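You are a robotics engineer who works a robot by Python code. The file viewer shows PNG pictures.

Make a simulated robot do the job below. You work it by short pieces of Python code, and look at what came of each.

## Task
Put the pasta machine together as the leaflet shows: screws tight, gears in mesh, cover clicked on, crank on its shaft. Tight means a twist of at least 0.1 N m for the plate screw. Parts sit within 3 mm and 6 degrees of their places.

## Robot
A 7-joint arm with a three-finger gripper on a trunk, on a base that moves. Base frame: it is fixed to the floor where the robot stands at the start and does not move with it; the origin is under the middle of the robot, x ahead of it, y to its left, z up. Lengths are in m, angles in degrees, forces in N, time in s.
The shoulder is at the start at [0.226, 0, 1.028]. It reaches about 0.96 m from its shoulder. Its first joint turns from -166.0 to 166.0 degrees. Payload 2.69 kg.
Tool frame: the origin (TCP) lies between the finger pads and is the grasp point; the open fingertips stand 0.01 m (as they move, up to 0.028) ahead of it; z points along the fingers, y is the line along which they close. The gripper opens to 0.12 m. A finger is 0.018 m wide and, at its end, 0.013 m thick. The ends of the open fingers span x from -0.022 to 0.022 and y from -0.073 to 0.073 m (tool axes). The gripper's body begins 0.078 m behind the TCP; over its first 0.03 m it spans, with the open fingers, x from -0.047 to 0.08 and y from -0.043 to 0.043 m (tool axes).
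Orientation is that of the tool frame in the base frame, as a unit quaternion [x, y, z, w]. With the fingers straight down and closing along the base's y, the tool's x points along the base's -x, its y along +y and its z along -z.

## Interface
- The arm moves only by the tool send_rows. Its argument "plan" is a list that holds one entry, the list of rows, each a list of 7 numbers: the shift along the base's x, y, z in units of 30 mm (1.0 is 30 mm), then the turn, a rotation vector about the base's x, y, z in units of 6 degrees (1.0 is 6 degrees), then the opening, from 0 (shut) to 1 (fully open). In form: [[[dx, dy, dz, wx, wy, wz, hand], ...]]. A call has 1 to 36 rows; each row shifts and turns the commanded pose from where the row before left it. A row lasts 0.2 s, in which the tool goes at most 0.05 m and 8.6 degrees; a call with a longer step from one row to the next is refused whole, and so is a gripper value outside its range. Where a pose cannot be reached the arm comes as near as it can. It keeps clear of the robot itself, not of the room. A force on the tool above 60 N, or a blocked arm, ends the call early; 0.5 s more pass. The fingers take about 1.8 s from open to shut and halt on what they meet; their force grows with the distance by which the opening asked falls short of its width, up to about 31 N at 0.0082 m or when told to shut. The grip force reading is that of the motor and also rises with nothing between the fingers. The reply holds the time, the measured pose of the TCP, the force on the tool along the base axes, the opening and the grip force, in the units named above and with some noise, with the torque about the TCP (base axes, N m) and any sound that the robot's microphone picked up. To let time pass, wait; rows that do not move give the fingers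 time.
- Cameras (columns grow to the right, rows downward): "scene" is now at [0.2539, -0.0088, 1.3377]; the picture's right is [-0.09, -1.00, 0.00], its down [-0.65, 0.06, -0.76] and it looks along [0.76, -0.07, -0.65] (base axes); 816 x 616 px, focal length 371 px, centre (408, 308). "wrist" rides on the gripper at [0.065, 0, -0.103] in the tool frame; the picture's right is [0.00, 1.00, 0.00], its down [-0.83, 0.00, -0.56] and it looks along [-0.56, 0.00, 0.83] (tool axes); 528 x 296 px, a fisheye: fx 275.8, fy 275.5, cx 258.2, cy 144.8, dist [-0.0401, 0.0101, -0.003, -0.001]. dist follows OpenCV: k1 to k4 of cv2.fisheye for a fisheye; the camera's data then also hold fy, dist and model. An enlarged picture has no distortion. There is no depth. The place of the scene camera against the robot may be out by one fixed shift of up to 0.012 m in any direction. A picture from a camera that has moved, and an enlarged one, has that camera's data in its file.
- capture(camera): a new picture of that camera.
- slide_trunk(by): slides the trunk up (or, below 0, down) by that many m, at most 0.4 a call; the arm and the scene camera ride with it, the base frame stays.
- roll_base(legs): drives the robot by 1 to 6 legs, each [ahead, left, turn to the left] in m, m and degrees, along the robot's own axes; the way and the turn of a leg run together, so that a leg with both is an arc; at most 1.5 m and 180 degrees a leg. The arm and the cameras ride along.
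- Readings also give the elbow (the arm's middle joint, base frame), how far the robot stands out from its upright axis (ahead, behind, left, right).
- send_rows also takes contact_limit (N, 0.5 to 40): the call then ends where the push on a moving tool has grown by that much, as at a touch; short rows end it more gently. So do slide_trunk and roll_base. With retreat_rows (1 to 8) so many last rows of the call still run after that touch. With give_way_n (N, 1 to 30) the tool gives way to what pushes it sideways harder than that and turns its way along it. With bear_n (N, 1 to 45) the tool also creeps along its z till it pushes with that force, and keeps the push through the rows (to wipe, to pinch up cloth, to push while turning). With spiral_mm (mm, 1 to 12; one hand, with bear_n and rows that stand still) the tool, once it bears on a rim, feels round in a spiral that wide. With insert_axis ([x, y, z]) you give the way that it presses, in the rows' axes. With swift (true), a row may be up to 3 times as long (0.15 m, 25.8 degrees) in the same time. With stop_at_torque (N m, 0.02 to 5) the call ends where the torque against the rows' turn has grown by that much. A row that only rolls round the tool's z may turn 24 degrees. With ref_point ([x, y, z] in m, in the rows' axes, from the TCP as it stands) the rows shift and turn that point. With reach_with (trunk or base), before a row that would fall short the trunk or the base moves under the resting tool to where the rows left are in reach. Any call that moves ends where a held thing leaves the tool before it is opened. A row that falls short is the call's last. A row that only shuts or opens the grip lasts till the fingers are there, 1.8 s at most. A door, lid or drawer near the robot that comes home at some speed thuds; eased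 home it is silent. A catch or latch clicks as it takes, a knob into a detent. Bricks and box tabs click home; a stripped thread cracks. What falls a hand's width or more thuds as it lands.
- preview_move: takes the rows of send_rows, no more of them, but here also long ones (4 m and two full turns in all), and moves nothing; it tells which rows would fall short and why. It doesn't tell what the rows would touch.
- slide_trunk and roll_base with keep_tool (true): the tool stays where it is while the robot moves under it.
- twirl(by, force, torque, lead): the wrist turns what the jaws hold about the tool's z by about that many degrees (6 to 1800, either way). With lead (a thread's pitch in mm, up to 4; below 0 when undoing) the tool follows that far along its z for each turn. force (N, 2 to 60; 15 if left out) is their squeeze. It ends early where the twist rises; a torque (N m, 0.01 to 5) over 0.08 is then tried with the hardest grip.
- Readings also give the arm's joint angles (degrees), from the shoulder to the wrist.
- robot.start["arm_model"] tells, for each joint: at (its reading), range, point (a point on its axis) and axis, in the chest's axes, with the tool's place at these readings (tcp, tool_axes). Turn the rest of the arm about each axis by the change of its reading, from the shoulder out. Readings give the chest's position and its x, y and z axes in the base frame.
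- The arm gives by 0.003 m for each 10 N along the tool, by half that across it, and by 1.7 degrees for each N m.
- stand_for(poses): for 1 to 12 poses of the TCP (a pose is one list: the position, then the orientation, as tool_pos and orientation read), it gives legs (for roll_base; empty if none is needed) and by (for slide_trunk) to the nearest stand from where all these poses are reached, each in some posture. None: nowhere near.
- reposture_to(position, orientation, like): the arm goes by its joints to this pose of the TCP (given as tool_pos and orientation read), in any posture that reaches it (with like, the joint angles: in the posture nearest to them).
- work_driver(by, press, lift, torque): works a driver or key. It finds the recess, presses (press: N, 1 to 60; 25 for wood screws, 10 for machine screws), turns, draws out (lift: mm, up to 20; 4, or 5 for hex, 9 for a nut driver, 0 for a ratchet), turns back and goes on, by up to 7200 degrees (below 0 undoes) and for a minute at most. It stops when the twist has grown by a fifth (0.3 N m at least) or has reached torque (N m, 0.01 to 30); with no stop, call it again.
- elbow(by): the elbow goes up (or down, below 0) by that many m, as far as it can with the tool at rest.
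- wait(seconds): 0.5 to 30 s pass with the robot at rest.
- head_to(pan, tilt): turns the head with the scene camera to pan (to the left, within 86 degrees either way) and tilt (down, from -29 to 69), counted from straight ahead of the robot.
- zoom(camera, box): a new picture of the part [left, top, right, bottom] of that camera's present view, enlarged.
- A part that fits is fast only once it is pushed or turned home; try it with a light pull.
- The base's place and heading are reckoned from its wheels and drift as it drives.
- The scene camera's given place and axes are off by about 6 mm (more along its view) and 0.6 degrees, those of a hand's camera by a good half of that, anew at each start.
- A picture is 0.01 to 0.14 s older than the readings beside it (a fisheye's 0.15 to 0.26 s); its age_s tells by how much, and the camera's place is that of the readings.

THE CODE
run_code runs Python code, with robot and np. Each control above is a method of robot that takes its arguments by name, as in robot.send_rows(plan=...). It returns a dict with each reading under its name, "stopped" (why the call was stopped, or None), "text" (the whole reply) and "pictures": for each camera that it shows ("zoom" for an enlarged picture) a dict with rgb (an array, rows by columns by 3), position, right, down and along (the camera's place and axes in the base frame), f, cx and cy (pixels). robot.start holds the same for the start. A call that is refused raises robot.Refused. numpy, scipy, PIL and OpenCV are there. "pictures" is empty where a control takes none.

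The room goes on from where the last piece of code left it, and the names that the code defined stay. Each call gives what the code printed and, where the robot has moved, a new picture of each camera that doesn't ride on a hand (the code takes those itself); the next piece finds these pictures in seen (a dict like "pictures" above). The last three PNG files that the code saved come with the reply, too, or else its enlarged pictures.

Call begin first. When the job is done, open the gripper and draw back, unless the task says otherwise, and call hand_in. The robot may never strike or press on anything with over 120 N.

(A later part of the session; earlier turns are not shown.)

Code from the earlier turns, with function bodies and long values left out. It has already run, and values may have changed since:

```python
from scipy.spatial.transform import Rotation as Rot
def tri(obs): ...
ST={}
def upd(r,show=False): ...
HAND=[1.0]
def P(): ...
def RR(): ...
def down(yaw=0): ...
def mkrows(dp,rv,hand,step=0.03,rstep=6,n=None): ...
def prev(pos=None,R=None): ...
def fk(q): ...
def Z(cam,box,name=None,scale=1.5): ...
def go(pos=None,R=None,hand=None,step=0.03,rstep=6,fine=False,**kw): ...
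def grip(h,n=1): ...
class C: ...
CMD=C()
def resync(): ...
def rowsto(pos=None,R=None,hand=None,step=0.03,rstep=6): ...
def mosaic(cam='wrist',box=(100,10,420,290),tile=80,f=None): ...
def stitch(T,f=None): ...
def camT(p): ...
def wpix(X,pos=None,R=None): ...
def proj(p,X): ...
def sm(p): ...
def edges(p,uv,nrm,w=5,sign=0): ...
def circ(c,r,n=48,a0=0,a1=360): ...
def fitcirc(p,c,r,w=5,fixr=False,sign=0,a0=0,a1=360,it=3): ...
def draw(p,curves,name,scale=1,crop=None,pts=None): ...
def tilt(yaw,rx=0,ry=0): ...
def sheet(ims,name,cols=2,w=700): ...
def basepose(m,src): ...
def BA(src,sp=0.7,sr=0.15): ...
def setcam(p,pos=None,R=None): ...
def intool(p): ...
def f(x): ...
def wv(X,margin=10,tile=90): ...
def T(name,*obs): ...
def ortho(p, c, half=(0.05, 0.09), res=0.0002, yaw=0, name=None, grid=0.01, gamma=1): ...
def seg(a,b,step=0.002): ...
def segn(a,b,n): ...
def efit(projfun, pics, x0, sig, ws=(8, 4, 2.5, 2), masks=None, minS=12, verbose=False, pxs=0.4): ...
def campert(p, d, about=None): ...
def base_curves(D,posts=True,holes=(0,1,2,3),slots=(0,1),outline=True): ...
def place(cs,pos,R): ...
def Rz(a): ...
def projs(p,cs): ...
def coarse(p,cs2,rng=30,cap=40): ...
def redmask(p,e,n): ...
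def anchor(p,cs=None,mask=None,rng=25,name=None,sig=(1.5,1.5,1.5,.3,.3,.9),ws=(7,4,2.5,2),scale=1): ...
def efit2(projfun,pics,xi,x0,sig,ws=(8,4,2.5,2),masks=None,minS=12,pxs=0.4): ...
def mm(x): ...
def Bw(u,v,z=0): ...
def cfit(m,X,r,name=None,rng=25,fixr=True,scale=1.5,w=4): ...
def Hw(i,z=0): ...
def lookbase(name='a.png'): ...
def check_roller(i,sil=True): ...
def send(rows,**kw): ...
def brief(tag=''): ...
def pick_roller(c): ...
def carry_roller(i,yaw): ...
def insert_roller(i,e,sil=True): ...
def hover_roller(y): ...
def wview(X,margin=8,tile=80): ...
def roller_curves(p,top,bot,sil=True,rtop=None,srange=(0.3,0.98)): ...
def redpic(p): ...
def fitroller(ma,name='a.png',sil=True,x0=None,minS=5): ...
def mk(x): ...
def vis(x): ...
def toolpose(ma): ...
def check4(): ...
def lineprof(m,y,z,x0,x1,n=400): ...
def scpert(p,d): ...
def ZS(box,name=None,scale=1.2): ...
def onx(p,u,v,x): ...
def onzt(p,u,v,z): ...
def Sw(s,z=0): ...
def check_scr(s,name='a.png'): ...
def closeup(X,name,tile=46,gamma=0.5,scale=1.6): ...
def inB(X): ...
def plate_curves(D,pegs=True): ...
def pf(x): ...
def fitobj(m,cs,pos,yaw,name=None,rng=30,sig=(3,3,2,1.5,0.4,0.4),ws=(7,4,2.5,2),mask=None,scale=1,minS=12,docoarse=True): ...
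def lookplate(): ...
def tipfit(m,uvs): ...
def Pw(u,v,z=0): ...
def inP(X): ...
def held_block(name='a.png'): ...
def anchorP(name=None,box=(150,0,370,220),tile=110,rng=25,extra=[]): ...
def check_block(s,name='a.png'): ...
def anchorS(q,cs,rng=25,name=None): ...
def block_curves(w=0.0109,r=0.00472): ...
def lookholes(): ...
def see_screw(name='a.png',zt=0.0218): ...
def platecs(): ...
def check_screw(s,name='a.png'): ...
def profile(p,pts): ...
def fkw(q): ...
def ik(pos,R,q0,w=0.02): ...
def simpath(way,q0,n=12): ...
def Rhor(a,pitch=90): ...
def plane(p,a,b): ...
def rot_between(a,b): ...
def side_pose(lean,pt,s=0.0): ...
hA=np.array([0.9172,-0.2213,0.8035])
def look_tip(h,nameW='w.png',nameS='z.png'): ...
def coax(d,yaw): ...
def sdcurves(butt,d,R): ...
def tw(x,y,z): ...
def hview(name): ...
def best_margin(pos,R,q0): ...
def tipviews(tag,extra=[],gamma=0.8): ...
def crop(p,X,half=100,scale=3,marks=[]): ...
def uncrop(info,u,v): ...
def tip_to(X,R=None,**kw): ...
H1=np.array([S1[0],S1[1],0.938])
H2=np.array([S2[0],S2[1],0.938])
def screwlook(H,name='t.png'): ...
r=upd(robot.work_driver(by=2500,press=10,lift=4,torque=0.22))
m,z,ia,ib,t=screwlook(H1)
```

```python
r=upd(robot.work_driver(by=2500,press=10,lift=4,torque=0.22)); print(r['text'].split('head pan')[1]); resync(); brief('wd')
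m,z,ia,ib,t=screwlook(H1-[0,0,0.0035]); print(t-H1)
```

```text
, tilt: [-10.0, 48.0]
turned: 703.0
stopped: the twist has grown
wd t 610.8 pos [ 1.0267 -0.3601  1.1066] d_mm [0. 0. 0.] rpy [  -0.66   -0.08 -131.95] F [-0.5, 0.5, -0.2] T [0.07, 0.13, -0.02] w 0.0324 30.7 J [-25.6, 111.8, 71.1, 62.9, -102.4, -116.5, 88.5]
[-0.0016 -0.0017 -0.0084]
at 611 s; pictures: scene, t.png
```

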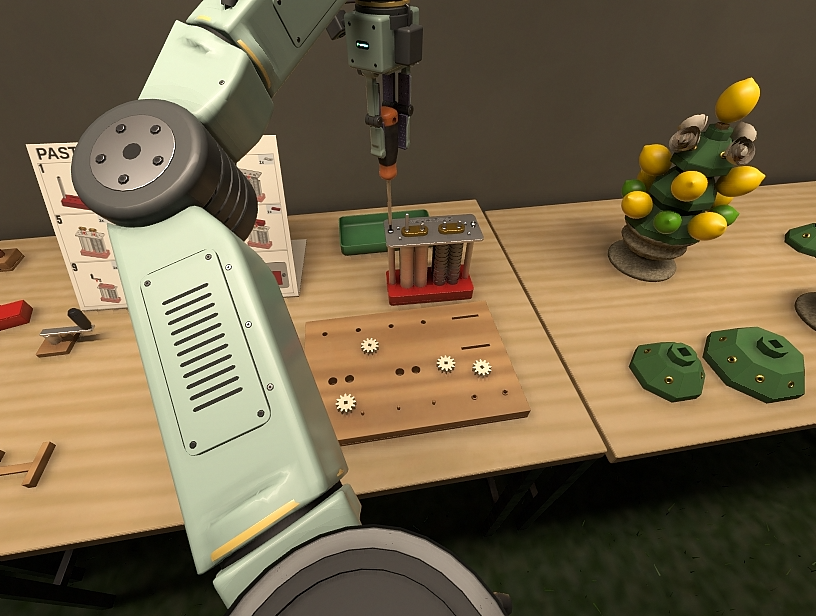

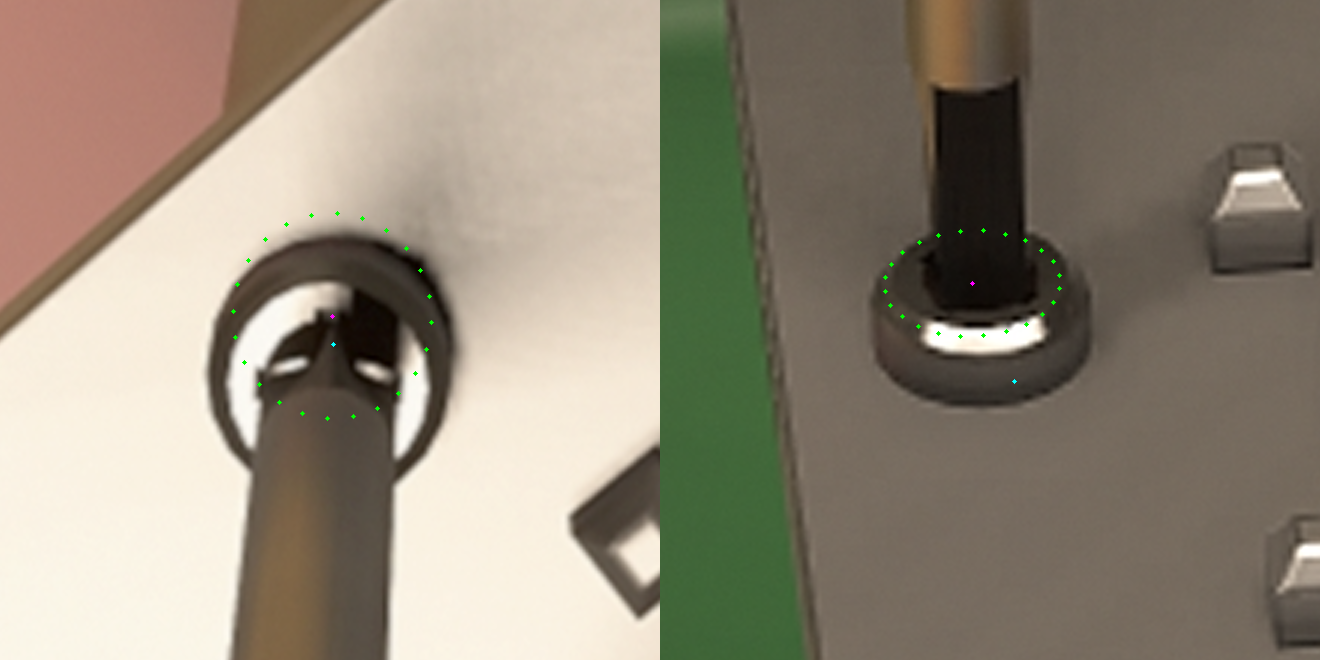

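```python
def meanFT(n=5):
    Fs=[];Ts=[]
    for i in range(n):
        r=upd(robot.send_rows(plan=[[[0,0,0,0,0,0,HAND[0]]]])); Fs.append(r['force']); Ts.append(r['torque'])
    return np.mean(Fs,0).round(2),np.mean(Ts,0).round(3)
print(HAND, meanFT())
for i in range(6):
    go(CMD.p+CMD.R.apply([0,0,0.0009]),step=0.002)
    F_,T_=meanFT(3); print('press',F_,T_,P())
    if F_[2]>6.5: break
```

```text
[0.0] (array([-0.06,  0.38, -0.02]), array([ 0.002,  0.064, -0.004]))
press [ 0.7  -0.3   3.63] [-0.02   0.003  0.033] [ 1.0263 -0.3594  1.1066]
press [-0.83 -0.03  6.07] [ 0.007  0.087 -0.03 ] [ 1.0266 -0.3594  1.1066]
press [-0.77  0.2   6.17] [ 0.047  0.107 -0.02 ] [ 1.0266 -0.3594  1.1066]
press [-0.67 -0.07  8.3 ] [0.02  0.11  0.013] [ 1.0266 -0.3594  1.1066]
at 618 s; pictures: scene
```

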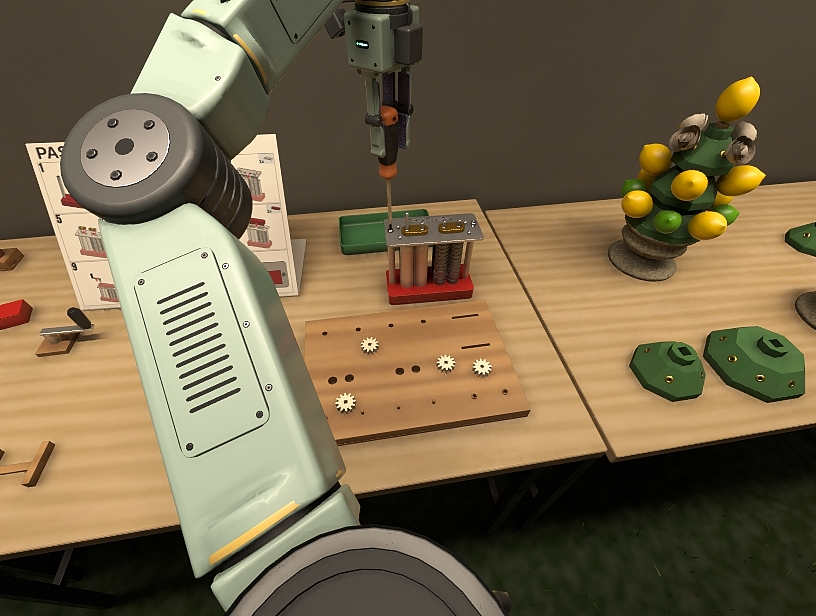

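```python
def twist_test(nmax=14,lim=0.17,stp=1.5):
    for i in range(nmax):
        go(R=CMD.R*Rot.from_euler('z',stp,degrees=True))
        F_,T_=meanFT(3); print(i,F_,T_,ST['joint angles'][6],ST.get('sound',''))
        if abs(T_[2])>lim: break
    return i+1
n=twist_test()
```

```text
0 [-0.4  -0.07  8.3 ] [0.02 0.09 0.04] 90.0 
1 [-0.03 -0.3   6.57] [-0.03   0.093  0.117] 91.2 
2 [-0.23  0.4   6.9 ] [-0.023  0.083  0.153] 92.9 
3 [-0.07  0.6   8.97] [0.107 0.05  0.127] 94.1 
4 [ 0.2  -0.83  8.43] [ 0.    -0.023  0.123] 95.7 
5 [-0.7  0.5  6.1] [0.007 0.09  0.073] 97.1 
6 [-0.63  0.23  8.5 ] [-0.007  0.07   0.147] 98.5 
7 [-0.27 -0.27  8.8 ] [ 0.01  -0.01   0.153] 99.6 
8 [ 0.9  -0.4   8.53] [ 0.013 -0.063  0.193] 101.0
at 630 s; pictures: scene
```

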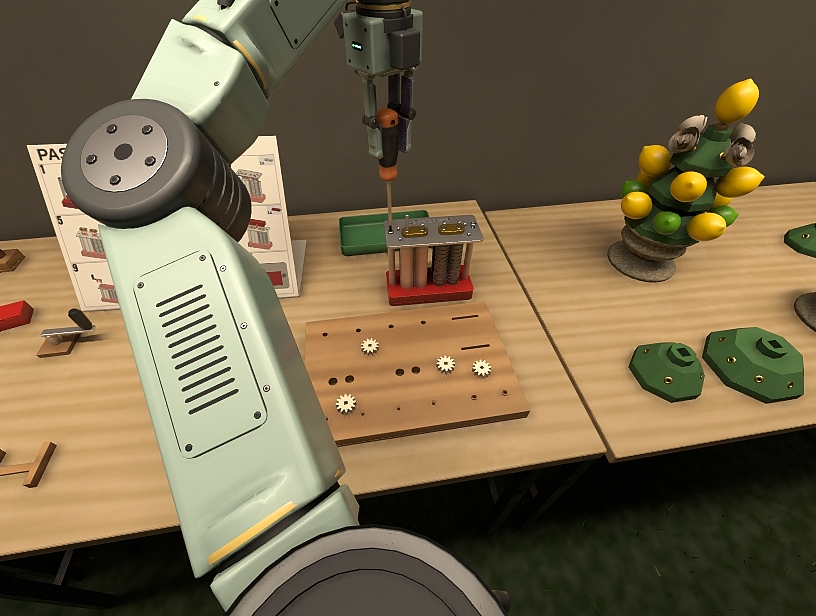

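```python
m_old,z_old=m,z
print(meanFT(6))
m,z,ia,ib,t=screwlook(H1-[0,0,0.0035]); print(t-H1)
mh=hview('wg2.png')
zs=ZS([370,200,500,310],'z.png')
```

```text
(array([0.17, 0.17, 8.15]), array([ 0.007, -0.053,  0.093]))
[-0.002  -0.0018 -0.012 ]
at 632 s; pictures: scene, t.png, wg2.png, z.png
```

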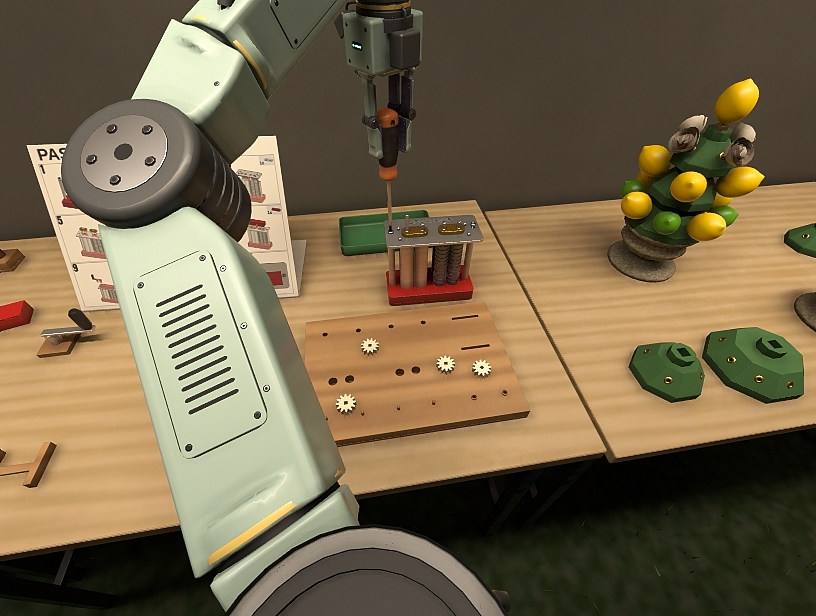

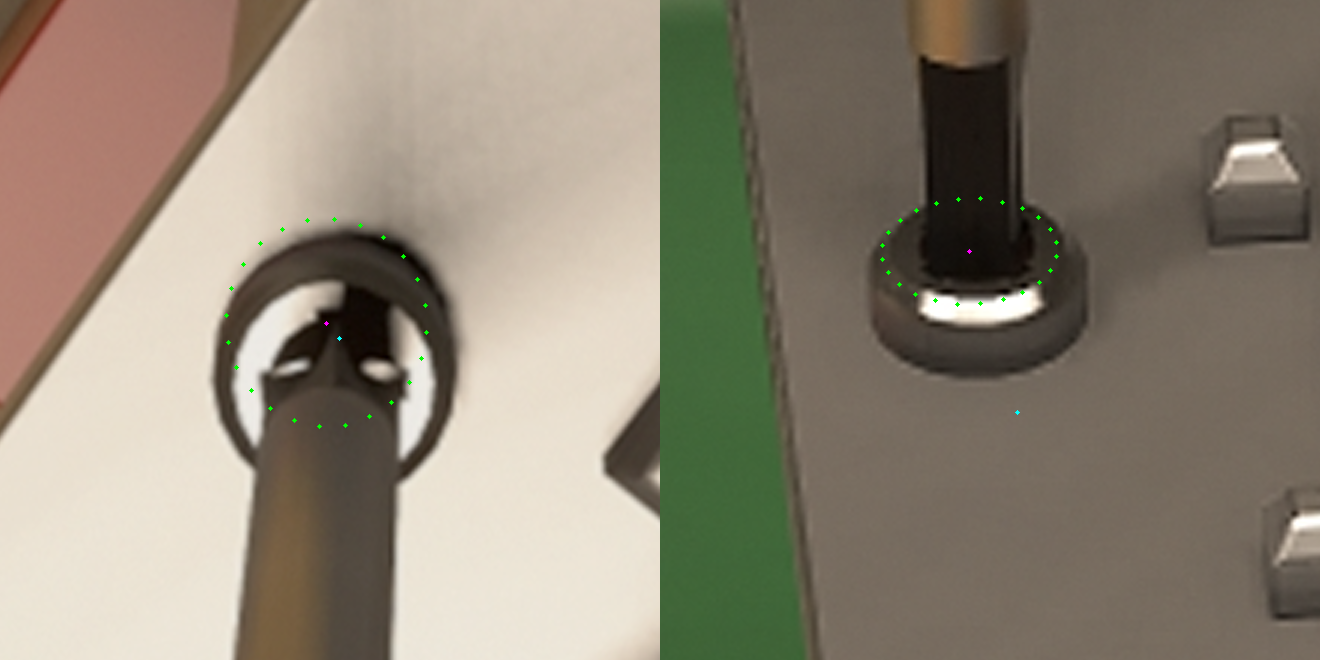

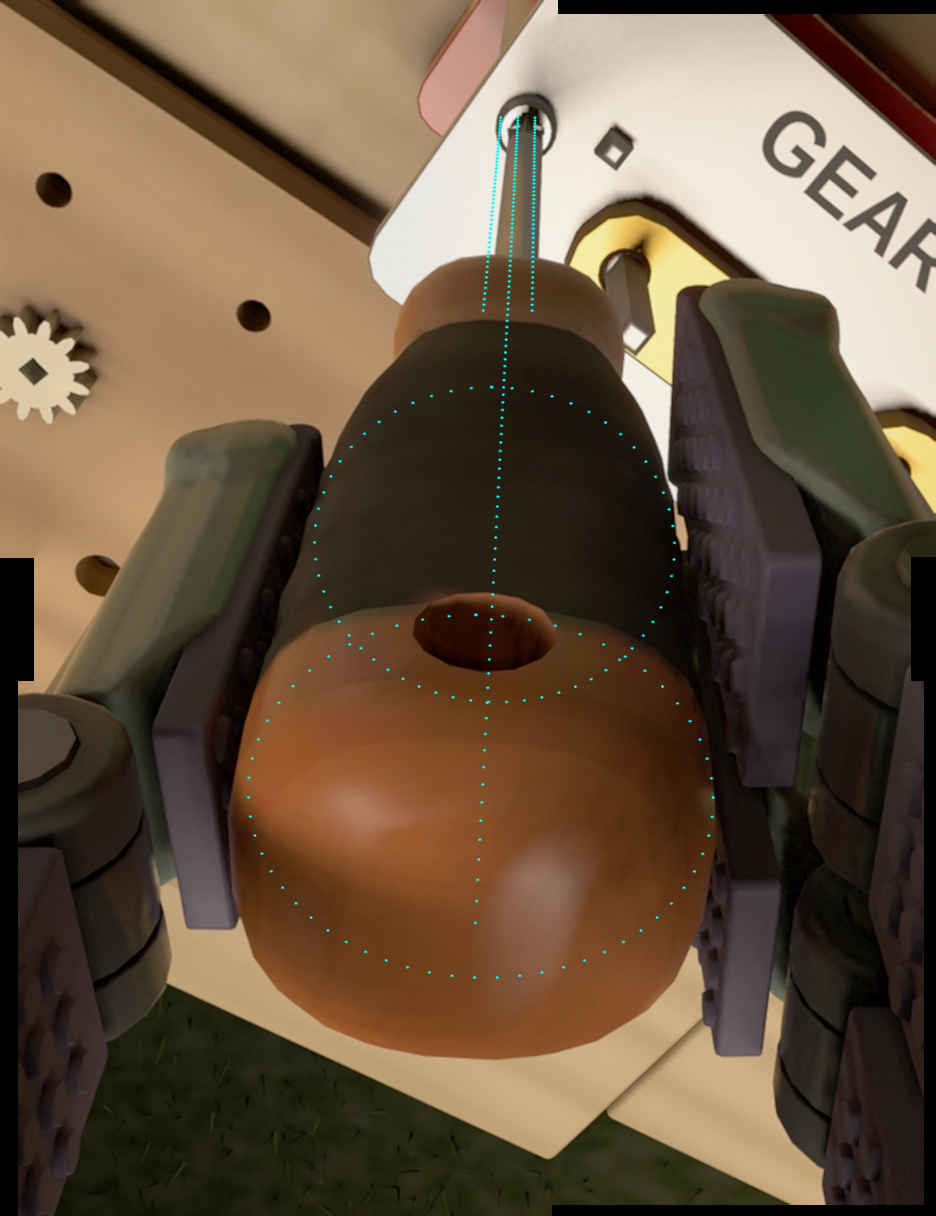

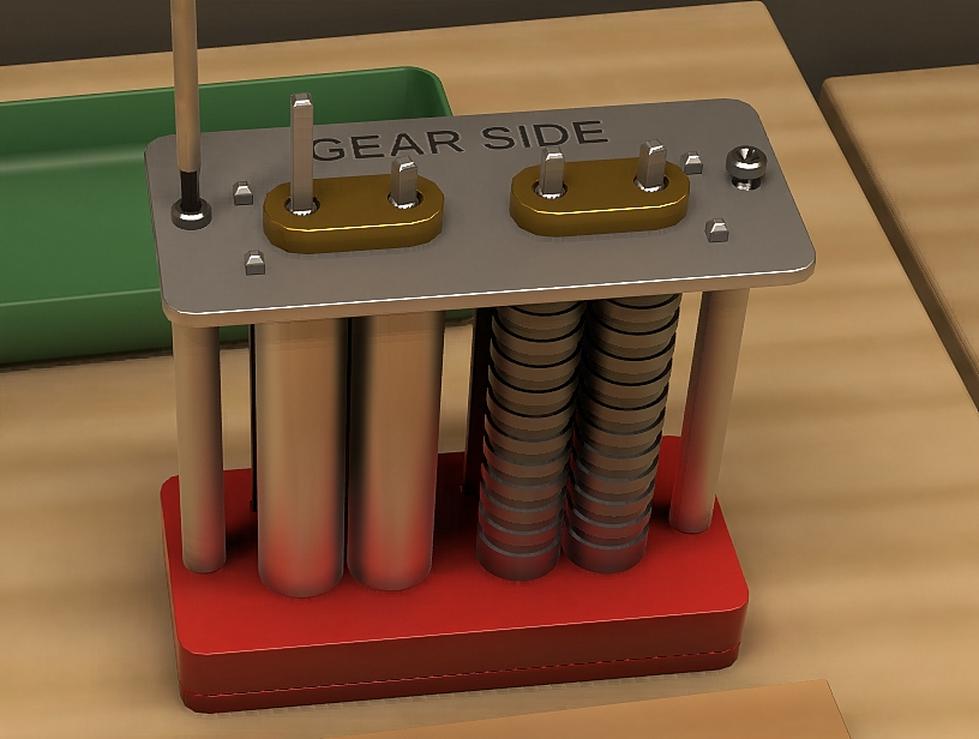

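```python
def twist_test2(nmax=6,lim=0.2,stp=3):
    for i in range(nmax):
        r=go(R=CMD.R*Rot.from_euler('z',stp,degrees=True)); t0=r['torque'][2]
        Ts=[t0]
        for k in range(3):
            r=upd(robot.send_rows(plan=[[[0,0,0,0,0,0,HAND[0]]]])); Ts.append(r['torque'][2])
            ex=[l for l in r['text'].split('\n') if 'sound' in l or 'heard' in l]
            if ex: print(ex)
        print(i,Ts,r['force'],ST['joint angles'][6])
        if np.mean(Ts)>lim: break
twist_test2()
```

```text
0 [0.25, 0.17, 0.21, 0.13] [0.0, 0.5, 7.6] 104.2
1 [0.2, 0.1, 0.09, 0.12] [0.9, 0.2, 7.3] 107.2
2 [0.31, 0.22, 0.18, 0.18] [-0.5, 0.4, 8.1] 110.0
at 637 s; pictures: scene
```

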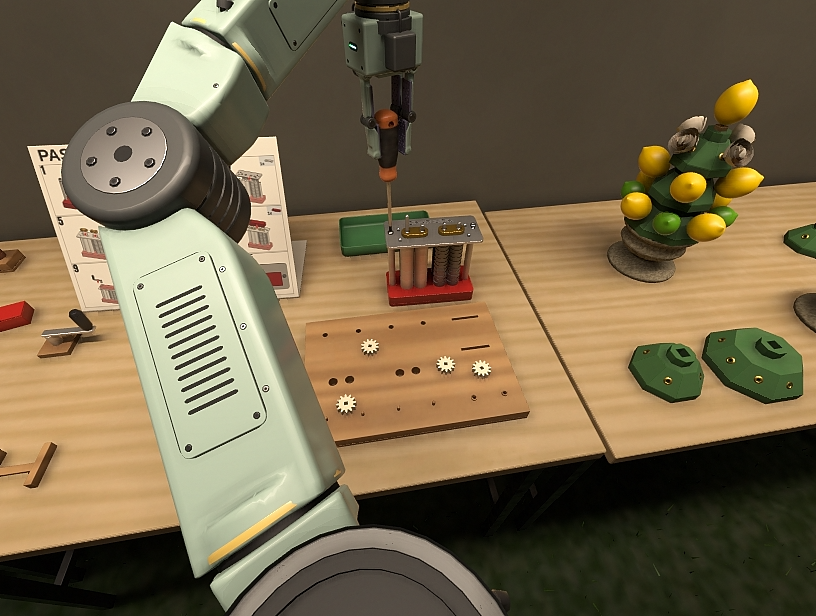

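```python
go(R=CMD.R*Rot.from_euler('z',-0.8,degrees=True))
go(CMD.p+[0,0,0.008],step=0.003); brief('out')
go(CMD.p+[0,0,0.016],step=0.006); brief('up')
tip_to([0.985,-0.36,0.952],down(-110),step=0.012); brief('a')
tip_to([0.975,-0.44,0.952],down(-90),step=0.015); brief('b')
tip_to([0.98,-0.51,0.952],down(-80),step=0.015); brief('c')
tip_to(H2+[0,-0.004,0.013],step=0.008,contact_limit=3); brief('over'); print(ST['elbow'])
m,z,ia,ib,t=screwlook(H2); print(t-H2)
```

```text
out t 638.6 pos [ 1.0275 -0.3587  1.1096] d_mm [ 0.8  1.4 -1.4] rpy [  -0.28   -0.17 -153.54] F [-0.5, 0.1, -0.4] T [0.01, -0.01, 0.02] w 0.032 30.6 J [-26.0, 113.2, 72.8, 62.5, -104.2, -115.4, 110.6]
up t 639.6 pos [ 1.0278 -0.3588  1.1253] d_mm [ 1.1  1.3 -1.7] rpy [  -0.28   -0.17 -153.4 ] F [-0.6, 0.4, -0.8] T [0.03, -0.03, 0.0] w 0.032 30.9 J [-25.4, 116.0, 75.2, 60.0, -106.8, -115.1, 112.0]
a t 641.7 pos [ 0.9835 -0.3587  1.1262] d_mm [-0.2  0.3 -2.8] rpy [   0.23    0.12 -109.95] F [-0.6, 1.1, -0.7] T [0.01, -0.03, 0.02] w 0.032 30.7 J [-33.5, 119.1, 74.4, 72.8, -114.8, -111.5, 62.1]
b t 643.4 pos [ 0.9743 -0.4397  1.127 ] d_mm [ 0.9 -0.2 -2. ] rpy [  0.16   0.49 -90.24] F [-0.3, 0.2, -0.5] T [0.0, -0.01, 0.01] w 0.032 30.8 J [-23.5, 121.7, 78.8, 69.9, -117.1, -109.9, 36.2]
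c t 645.0 pos [ 0.9797 -0.5111  1.127 ] d_mm [ 1.4 -1.3 -2. ] rpy [  0.5    0.12 -80.02] F [-0.4, -0.5, -0.4] T [0.02, -0.03, 0.02] w 0.032 31.2 J [-12.0, 122.8, 84.8, 62.2, -117.2, -108.6, 24.1]
over t 647.0 pos [ 1.0186 -0.5131  1.1248] d_mm [-1.  -0.8 -3.2] rpy [  0.35   0.29 -80.02] F [-0.7, -0.1, -1.0] T [-0.01, -0.02, -0.02] w 0.032 31.6 J [-4.7, 120.6, 87.9, 48.5, -112.2, -111.2, 31.8]
[0.7717, -0.2897, 1.2164]
[ 0.    -0.004  0.013]
at 647 s; pictures: scene, t.png
```

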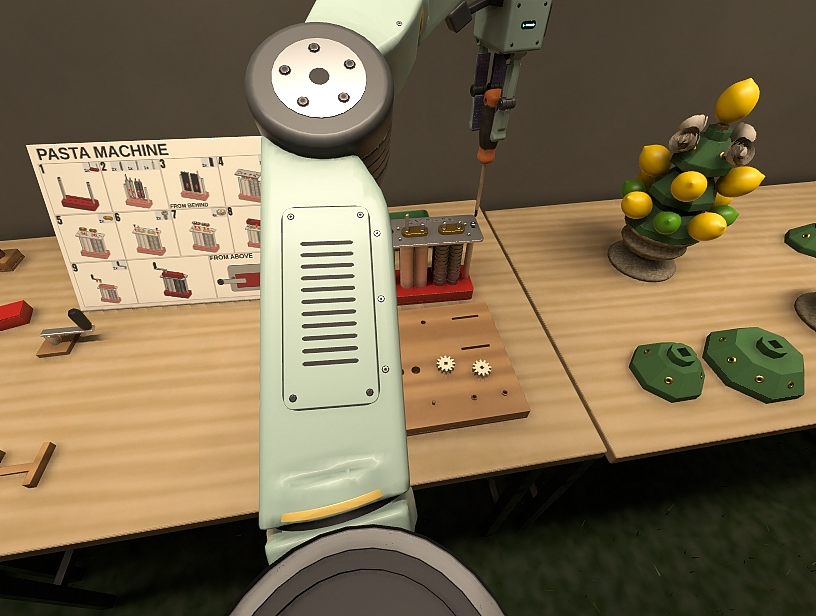

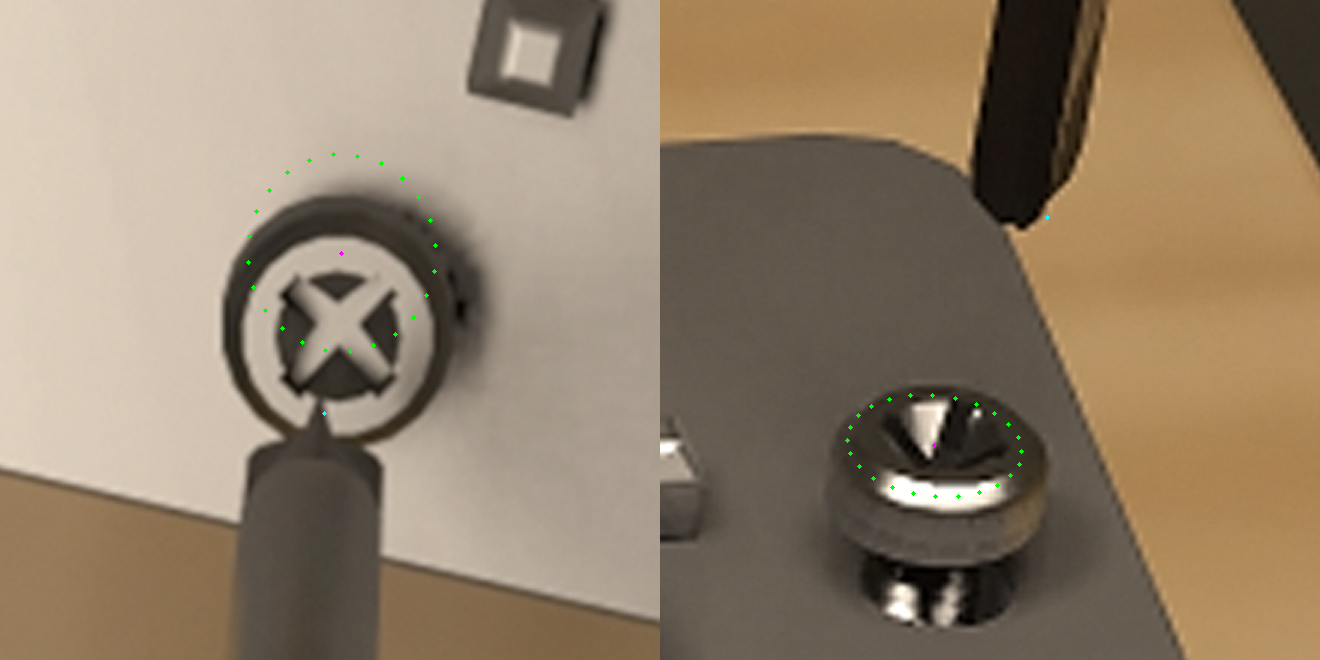

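```python
TIP=np.array([-0.0013,0.0013,0.177])
go(CMD.p+CMD.R.apply([0.0019,0.0006,0.0065]),step=0.002,contact_limit=3); brief('corr')
m,z,ia,ib,t=screwlook(H2); print(t-H2)
```

```text
corr t 648.3 pos [ 1.0187 -0.5106  1.1206] d_mm [-1.1 -0.3 -0.9] rpy [  0.42   0.21 -80.02] F [-0.7, -1.0, -1.0] T [-0.02, 0.05, 0.0] w 0.032 31.3 J [-5.8, 120.2, 87.4, 50.2, -112.2, -110.5, 31.2]
[ 0.0001 -0.0029  0.0065]
at 648 s; pictures: scene, t.png
```

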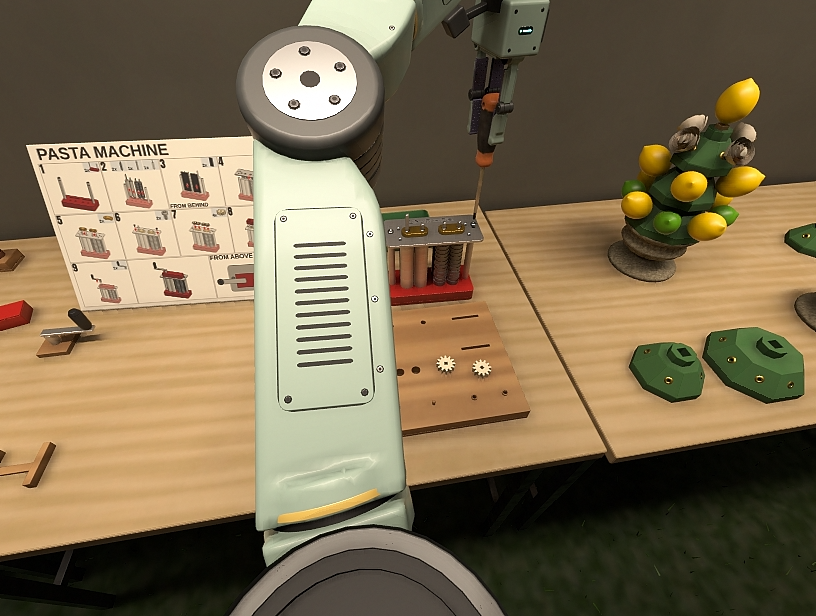

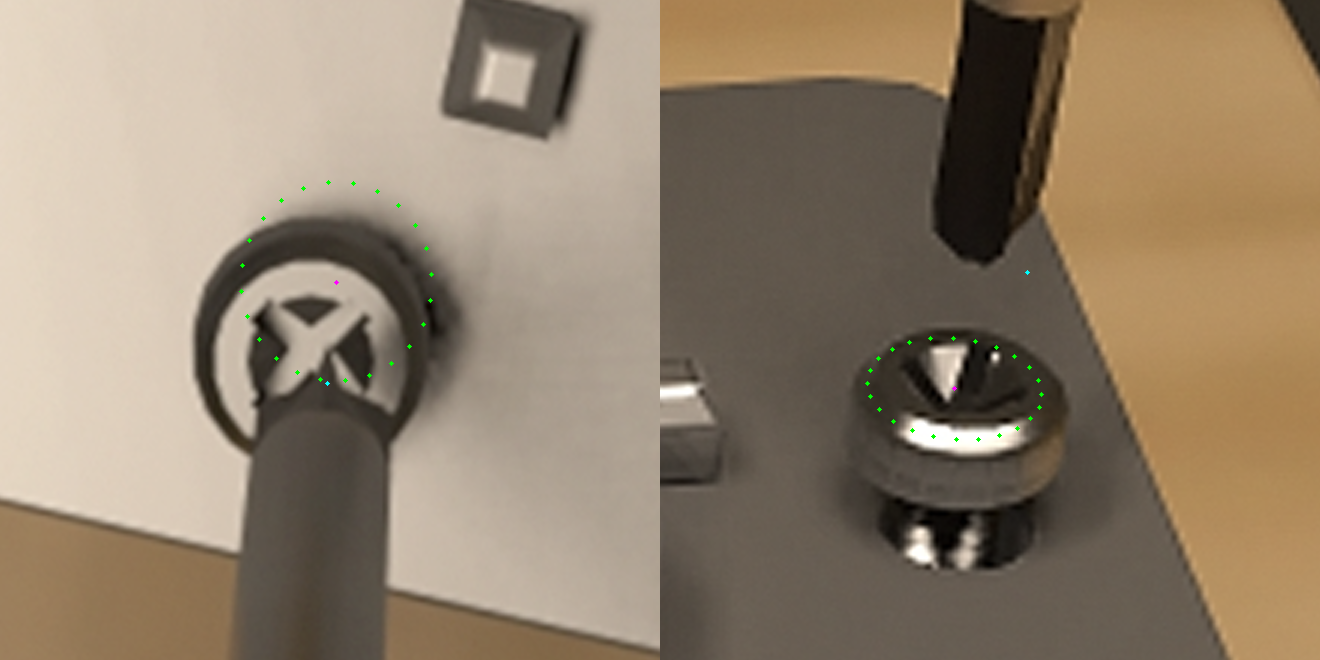

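```python
r=upd(robot.work_driver(by=2500,press=10,lift=4,torque=0.22)); print(r['text'].split('head pan')[1]); resync(); brief('wd')
m,z,ia,ib,t=screwlook(H2-[0,0,0.002]); print(t-H2)
```

```text
, tilt: [-10.0, 48.0]
turned: 668.0
wd t 708.8 pos [ 1.0222 -0.5091  1.1127] d_mm [0. 0. 0.] rpy [  -0.45    0.15 -171.63] F [-0.1, -0.2, -1.1] T [0.01, 0.01, -0.03] w 0.032 30.4 J [-4.7, 113.4, 74.9, 50.2, -99.3, -116.3, 121.2]
[ 0.0001 -0.0006 -0.0023]
at 709 s; pictures: scene, t.png
```

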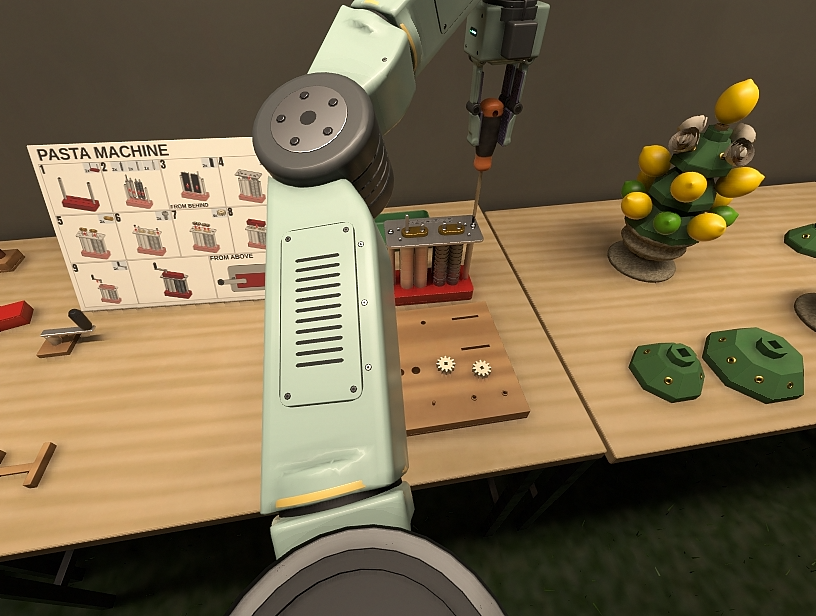

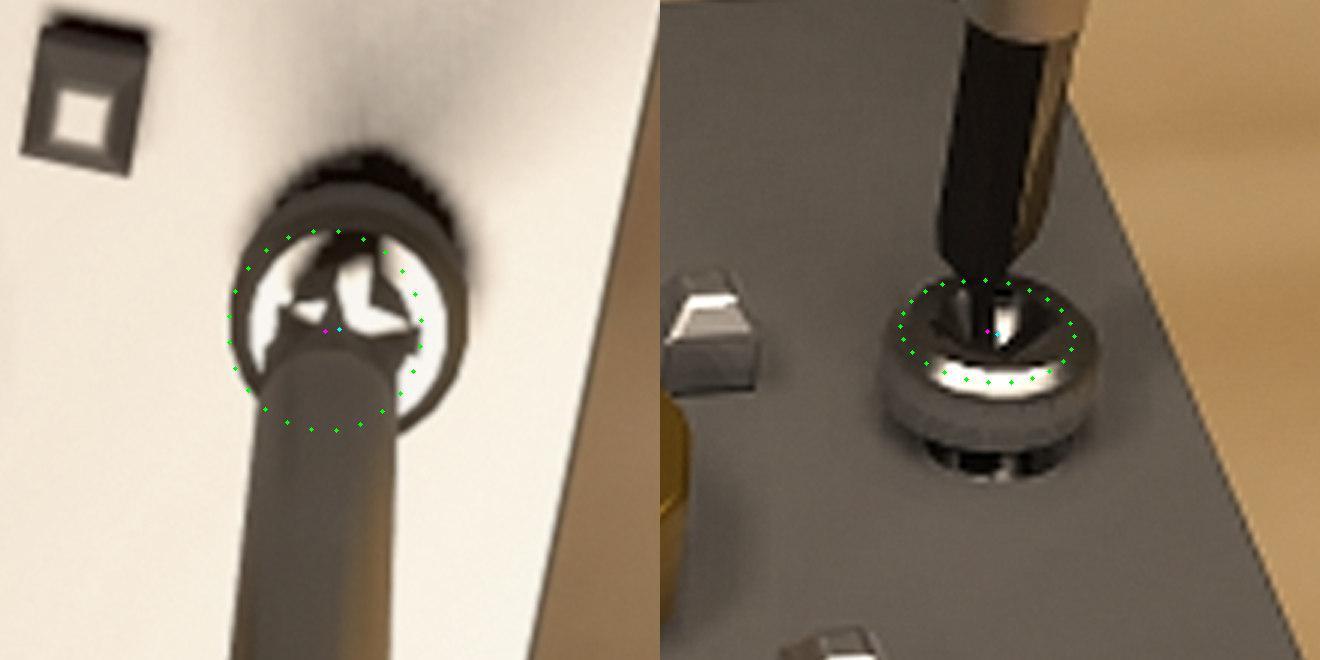

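```python
r=upd(robot.work_driver(by=2500,press=10,lift=4,torque=0.22)); print(r['text'].split('head pan')[1]); resync(); brief('wd')
m,z,ia,ib,t=screwlook(H2-[0,0,0.004]); print(t-H2)
```

```text
, tilt: [-10.0, 48.0]
turned: 851.0
stopped: the twist has grown
wd t 759.4 pos [ 1.0201 -0.5109  1.1059] d_mm [0. 0. 0.] rpy [  -0.14    0.63 -114.91] F [-1.2, 0.8, -0.7] T [0.03, 0.1, -0.01] w 0.032 30.7 J [-5.2, 111.9, 73.3, 52.2, -98.0, -116.5, 63.1]
[-0.0001 -0.0022 -0.0091]
at 759 s; pictures: scene, t.png
```

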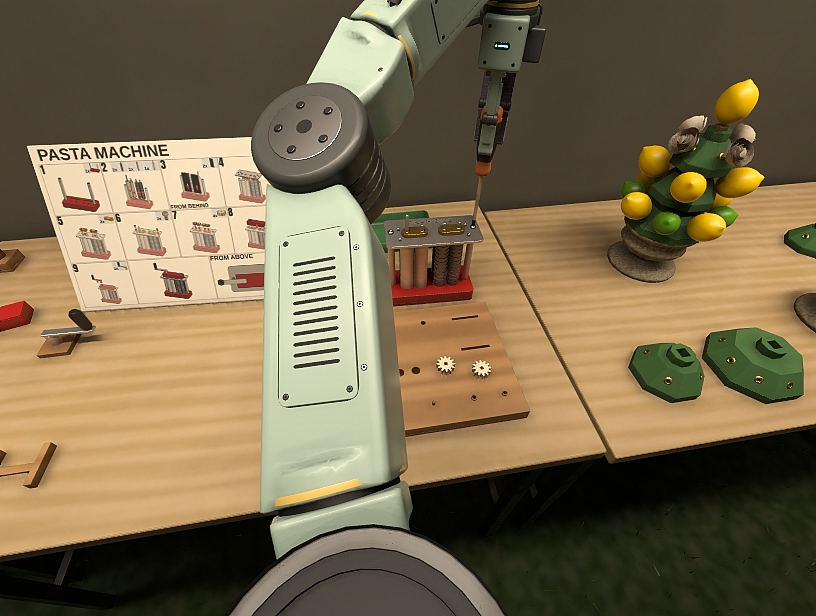

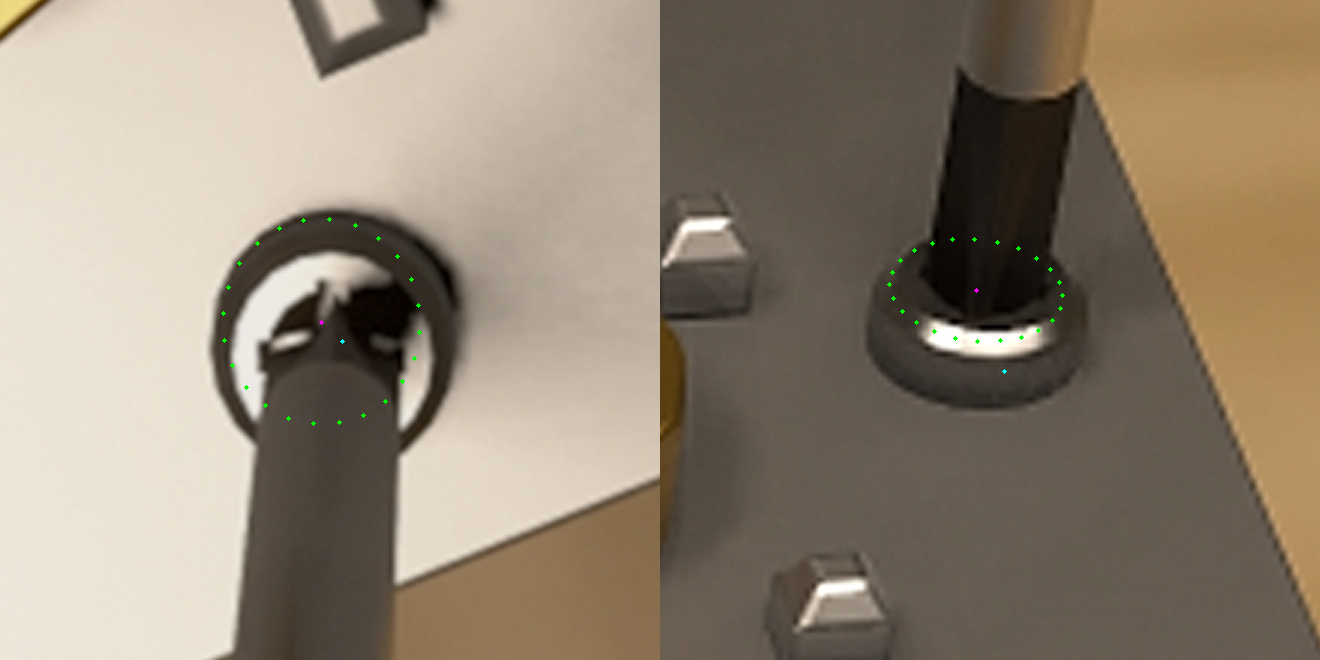

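```python
for i in range(6):
    go(CMD.p+CMD.R.apply([0,0,0.0009]),step=0.002)
    F_,T_=meanFT(3); print('press',F_,T_,P())
    if F_[2]>6.5: break
twist_test2(nmax=8,lim=0.19)
m,z,ia,ib,t=screwlook(H2-[0,0,0.004]); print(t-H2)
```

```text
press [-0.23 -0.03  2.23] [-0.023  0.073  0.003] [ 1.0198 -0.5108  1.1059]
press [-0.17 -0.2   5.27] [-0.027 -0.007  0.007] [ 1.0176 -0.511   1.1061]
press [0.17 0.97 6.2 ] [0.12  0.073 0.007] [ 1.02   -0.5134  1.1058]
press [-0.13  0.4   8.33] [ 0.093  0.053 -0.02 ] [ 1.02   -0.5131  1.1058]
0 [0.05, 0.06, -0.01, 0.07] [0.4, 0.2, 9.6] 66.1
1 [0.27, 0.15, 0.18, 0.14] [-0.1, -0.5, 8.8] 68.8
2 [0.25, 0.21, 0.17, 0.17] [0.0, -0.5, 8.8] 71.7
[-0.0004 -0.0022 -0.0127]
at 769 s; pictures: scene, t.png
```

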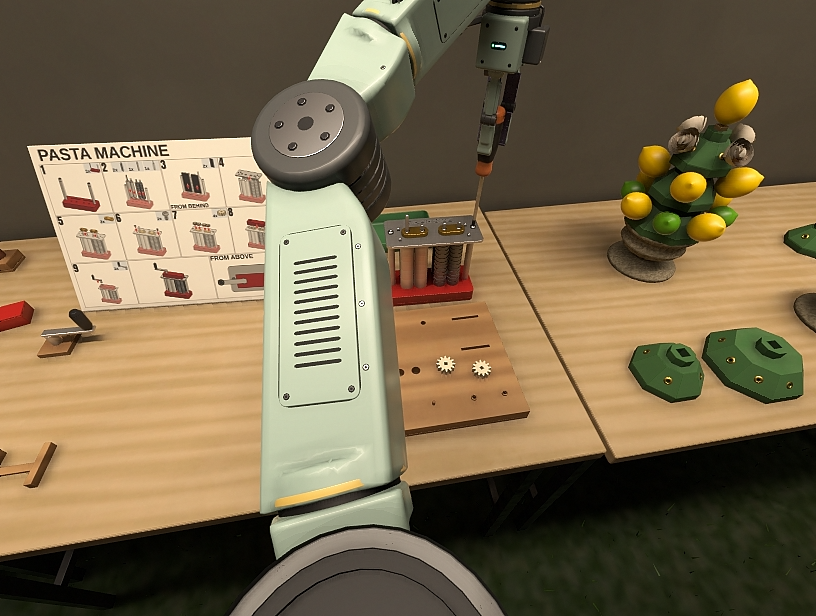

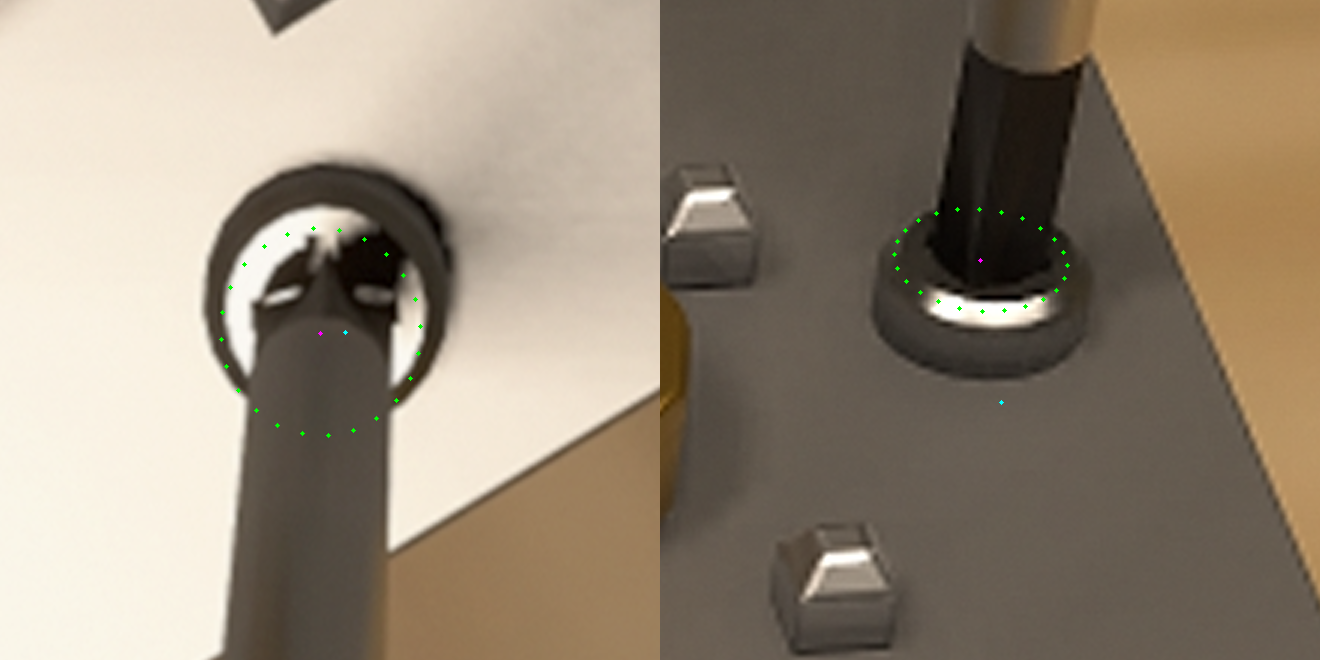

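```python
go(R=CMD.R*Rot.from_euler('z',-0.8,degrees=True))
go(CMD.p+[0,0,0.008],step=0.003); brief('out')
go(CMD.p+[0,0,0.016],step=0.006); brief('up')
TIP=np.array([0.001,0.0008,0.177])
tip_to([0.965,-0.51,0.952],down(-100),step=0.012); brief('a')
tip_to([0.92,-0.30,0.92],down(-85),step=0.025); brief('b')
def leanv(l,az): return np.array([np.sin(np.radians(l))*np.cos(np.radians(az)),np.sin(np.radians(l))*np.sin(np.radians(az)),np.cos(np.radians(l))])
R3=coax(leanv(3,-115),-85)
tip_to(hA+[0,0,0.04],R3,step=0.025)
tip_to(hA+[0,0,0.008],step=0.006,contact_limit=3); brief('over')
m,z,ia,ib,t=screwlook(hA); print(t-hA)
```

```text
out t 770.6 pos [ 1.0182 -0.5118  1.1098] d_mm [-1.9 -0.9 -0.5] rpy [  -0.18    0.88 -123.03] F [0.5, -0.5, -1.3] T [0.03, 0.01, 0.0] w 0.032 30.8 J [-5.4, 113.4, 75.5, 52.2, -100.2, -115.6, 71.5]
up t 771.6 pos [ 1.0196 -0.512   1.126 ] d_mm [-0.5 -1.1 -0.3] rpy [  -0.23    0.78 -123.03] F [0.2, -0.2, 0.1] T [0.0, 0.01, 0.0] w 0.032 30.7 J [-3.1, 117.1, 79.8, 46.5, -103.4, -115.8, 74.6]
a t 773.0 pos [ 0.9671 -0.5138  1.1289] d_mm [ 3.1 -3.  -0.1] rpy [ -0.25   0.06 -99.98] F [0.2, -0.4, -1.3] T [-0.04, 0.04, -0.05] w 0.032 30.8 J [-11.7, 119.7, 77.6, 63.2, -113.0, -113.1, 40.8]
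b t 775.2 pos [ 0.9171 -0.3022  1.0945] d_mm [-2.2 -1.1 -2.5] rpy [  0.     0.   -85.06] F [0.1, 0.2, -1.1] T [0.0, 0.01, 0.01] w 0.032 31.0 J [-49.3, 113.8, 65.7, 92.7, -117.0, -111.0, 31.6]
over t 778.3 pos [ 0.9119 -0.2303  0.9867] d_mm [-0.7  0.5 -1.5] rpy [  1.57   2.37 -84.94] F [0.5, 0.3, -0.5] T [0.01, -0.02, 0.01] w 0.032 30.7 J [-61.2, 105.8, 72.5, 106.8, -107.9, -102.4, 35.9]
[-0.    -0.     0.008]
at 778 s; pictures: scene, t.png
```

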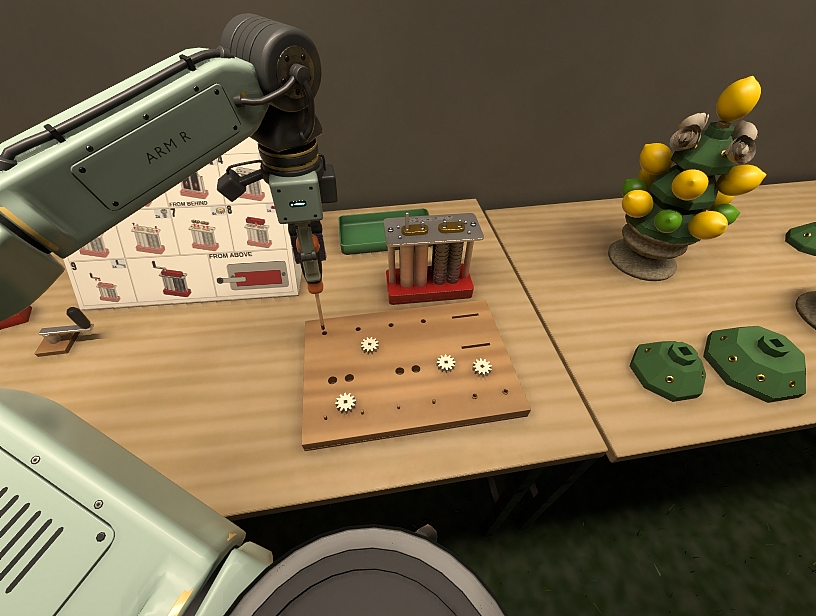

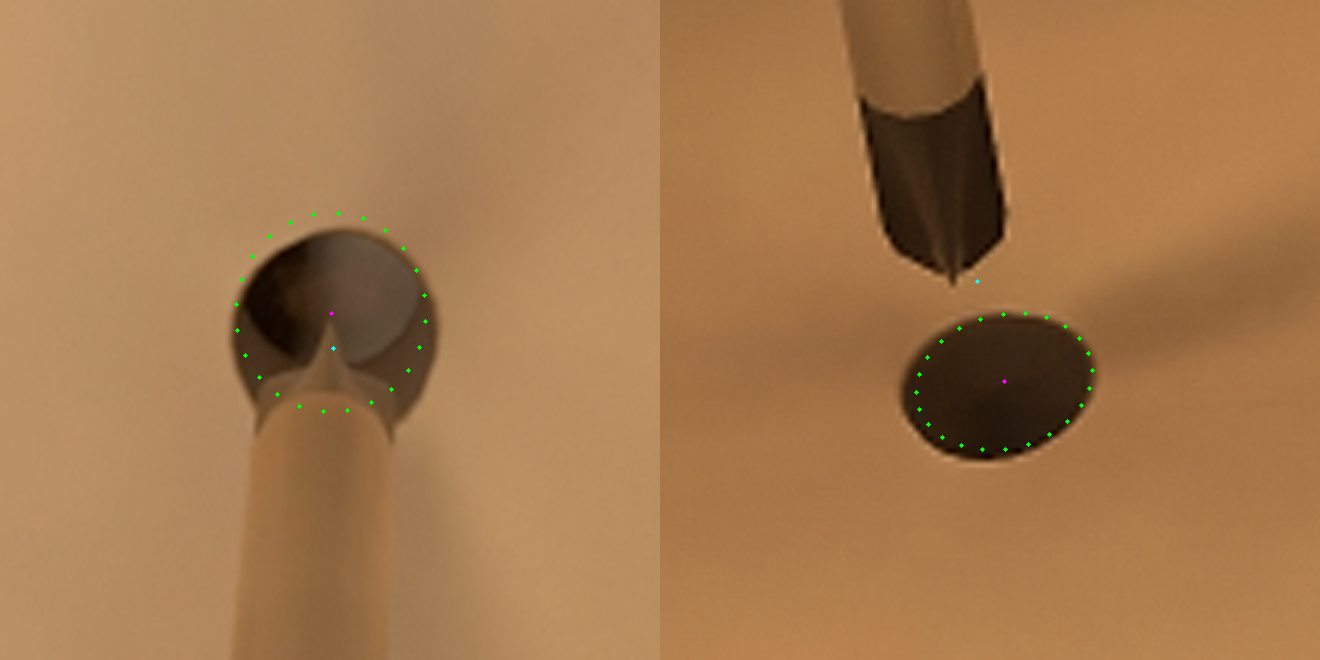

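```python
go(CMD.p+[0.0003,-0.0008,0],step=0.002)
go(CMD.p-[0,0,0.024],step=0.002,contact_limit=2.5); brief('in')
r=go(CMD.p-[0,0,0.006],step=0.001,contact_limit=2.5); brief('bottom'); print(P()+RR().apply(TIP))
go(CMD.p+[0,0,0.0012],step=0.002)
pv=TIP-np.array([0,0,0.0105]); piv=CMD.p+CMD.R.apply(pv)
R10=coax(leanv(10.5,-115),-85)
for l in (5.5,8,10.5):
    Rl=coax(leanv(l,-115),-85); go(piv-Rl.apply(pv),Rl,step=0.004,rstep=1.3); brief(str(l))
m,z,ia,ib,t=screwlook(hA)
```

```text
in t 782.0 pos [ 0.9119 -0.2324  0.9628] d_mm [-1.  -0.8 -1.4] rpy [  1.49   2.45 -85.02] F [0.0, 0.4, -0.8] T [-0.01, 0.03, 0.01] w 0.032 30.5 J [-61.4, 104.1, 74.4, 108.7, -105.9, -100.8, 35.1]
STOPPED: stopped in row 6: the force on the tool changed by as much as was aske
bottom t 783.6 pos [ 0.9129 -0.2317  0.9595] d_mm [ 0.  -0.1  0. ] rpy [  1.56   2.36 -85.02] F [0.0, 0.0, -0.2] T [0.0, -0.06, -0.03] w 0.032 30.8 J [-61.5, 103.7, 74.7, 108.9, -105.5, -100.5, 35.0]
[ 0.9178 -0.2229  0.7828]
5.5 t 784.7 pos [ 0.9093 -0.2391  0.9596] d_mm [-0.5 -1.  -0.5] rpy [  2.99   5.06 -84.92] F [0.3, 0.0, -0.6] T [0.11, -0.06, 0.01] w 0.032 30.6 J [-60.5, 104.9, 75.1, 110.9, -104.1, -100.6, 32.5]
8 t 785.5 pos [ 0.9065 -0.244   0.9589] d_mm [-0.3  0.7 -0.3] rpy [  4.14   6.87 -84.63] F [-0.6, 1.2, -1.4] T [0.17, 0.01, 0.04] w 0.032 30.7 J [-59.7, 105.9, 75.5, 112.3, -103.1, -100.7, 30.5]
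10.5 t 786.2 pos [ 0.9043 -0.2509  0.9568] d_mm [ 0.6  0.2 -1.2] rpy [  5.34   9.17 -84.36] F [0.6, 1.5, 0.0] T [0.27, -0.1, -0.01] w 0.032 30.6 J [-58.6, 106.9, 76.1, 113.6, -102.1, -101.0, 28.3]
at 786 s; pictures: scene, t.png
```

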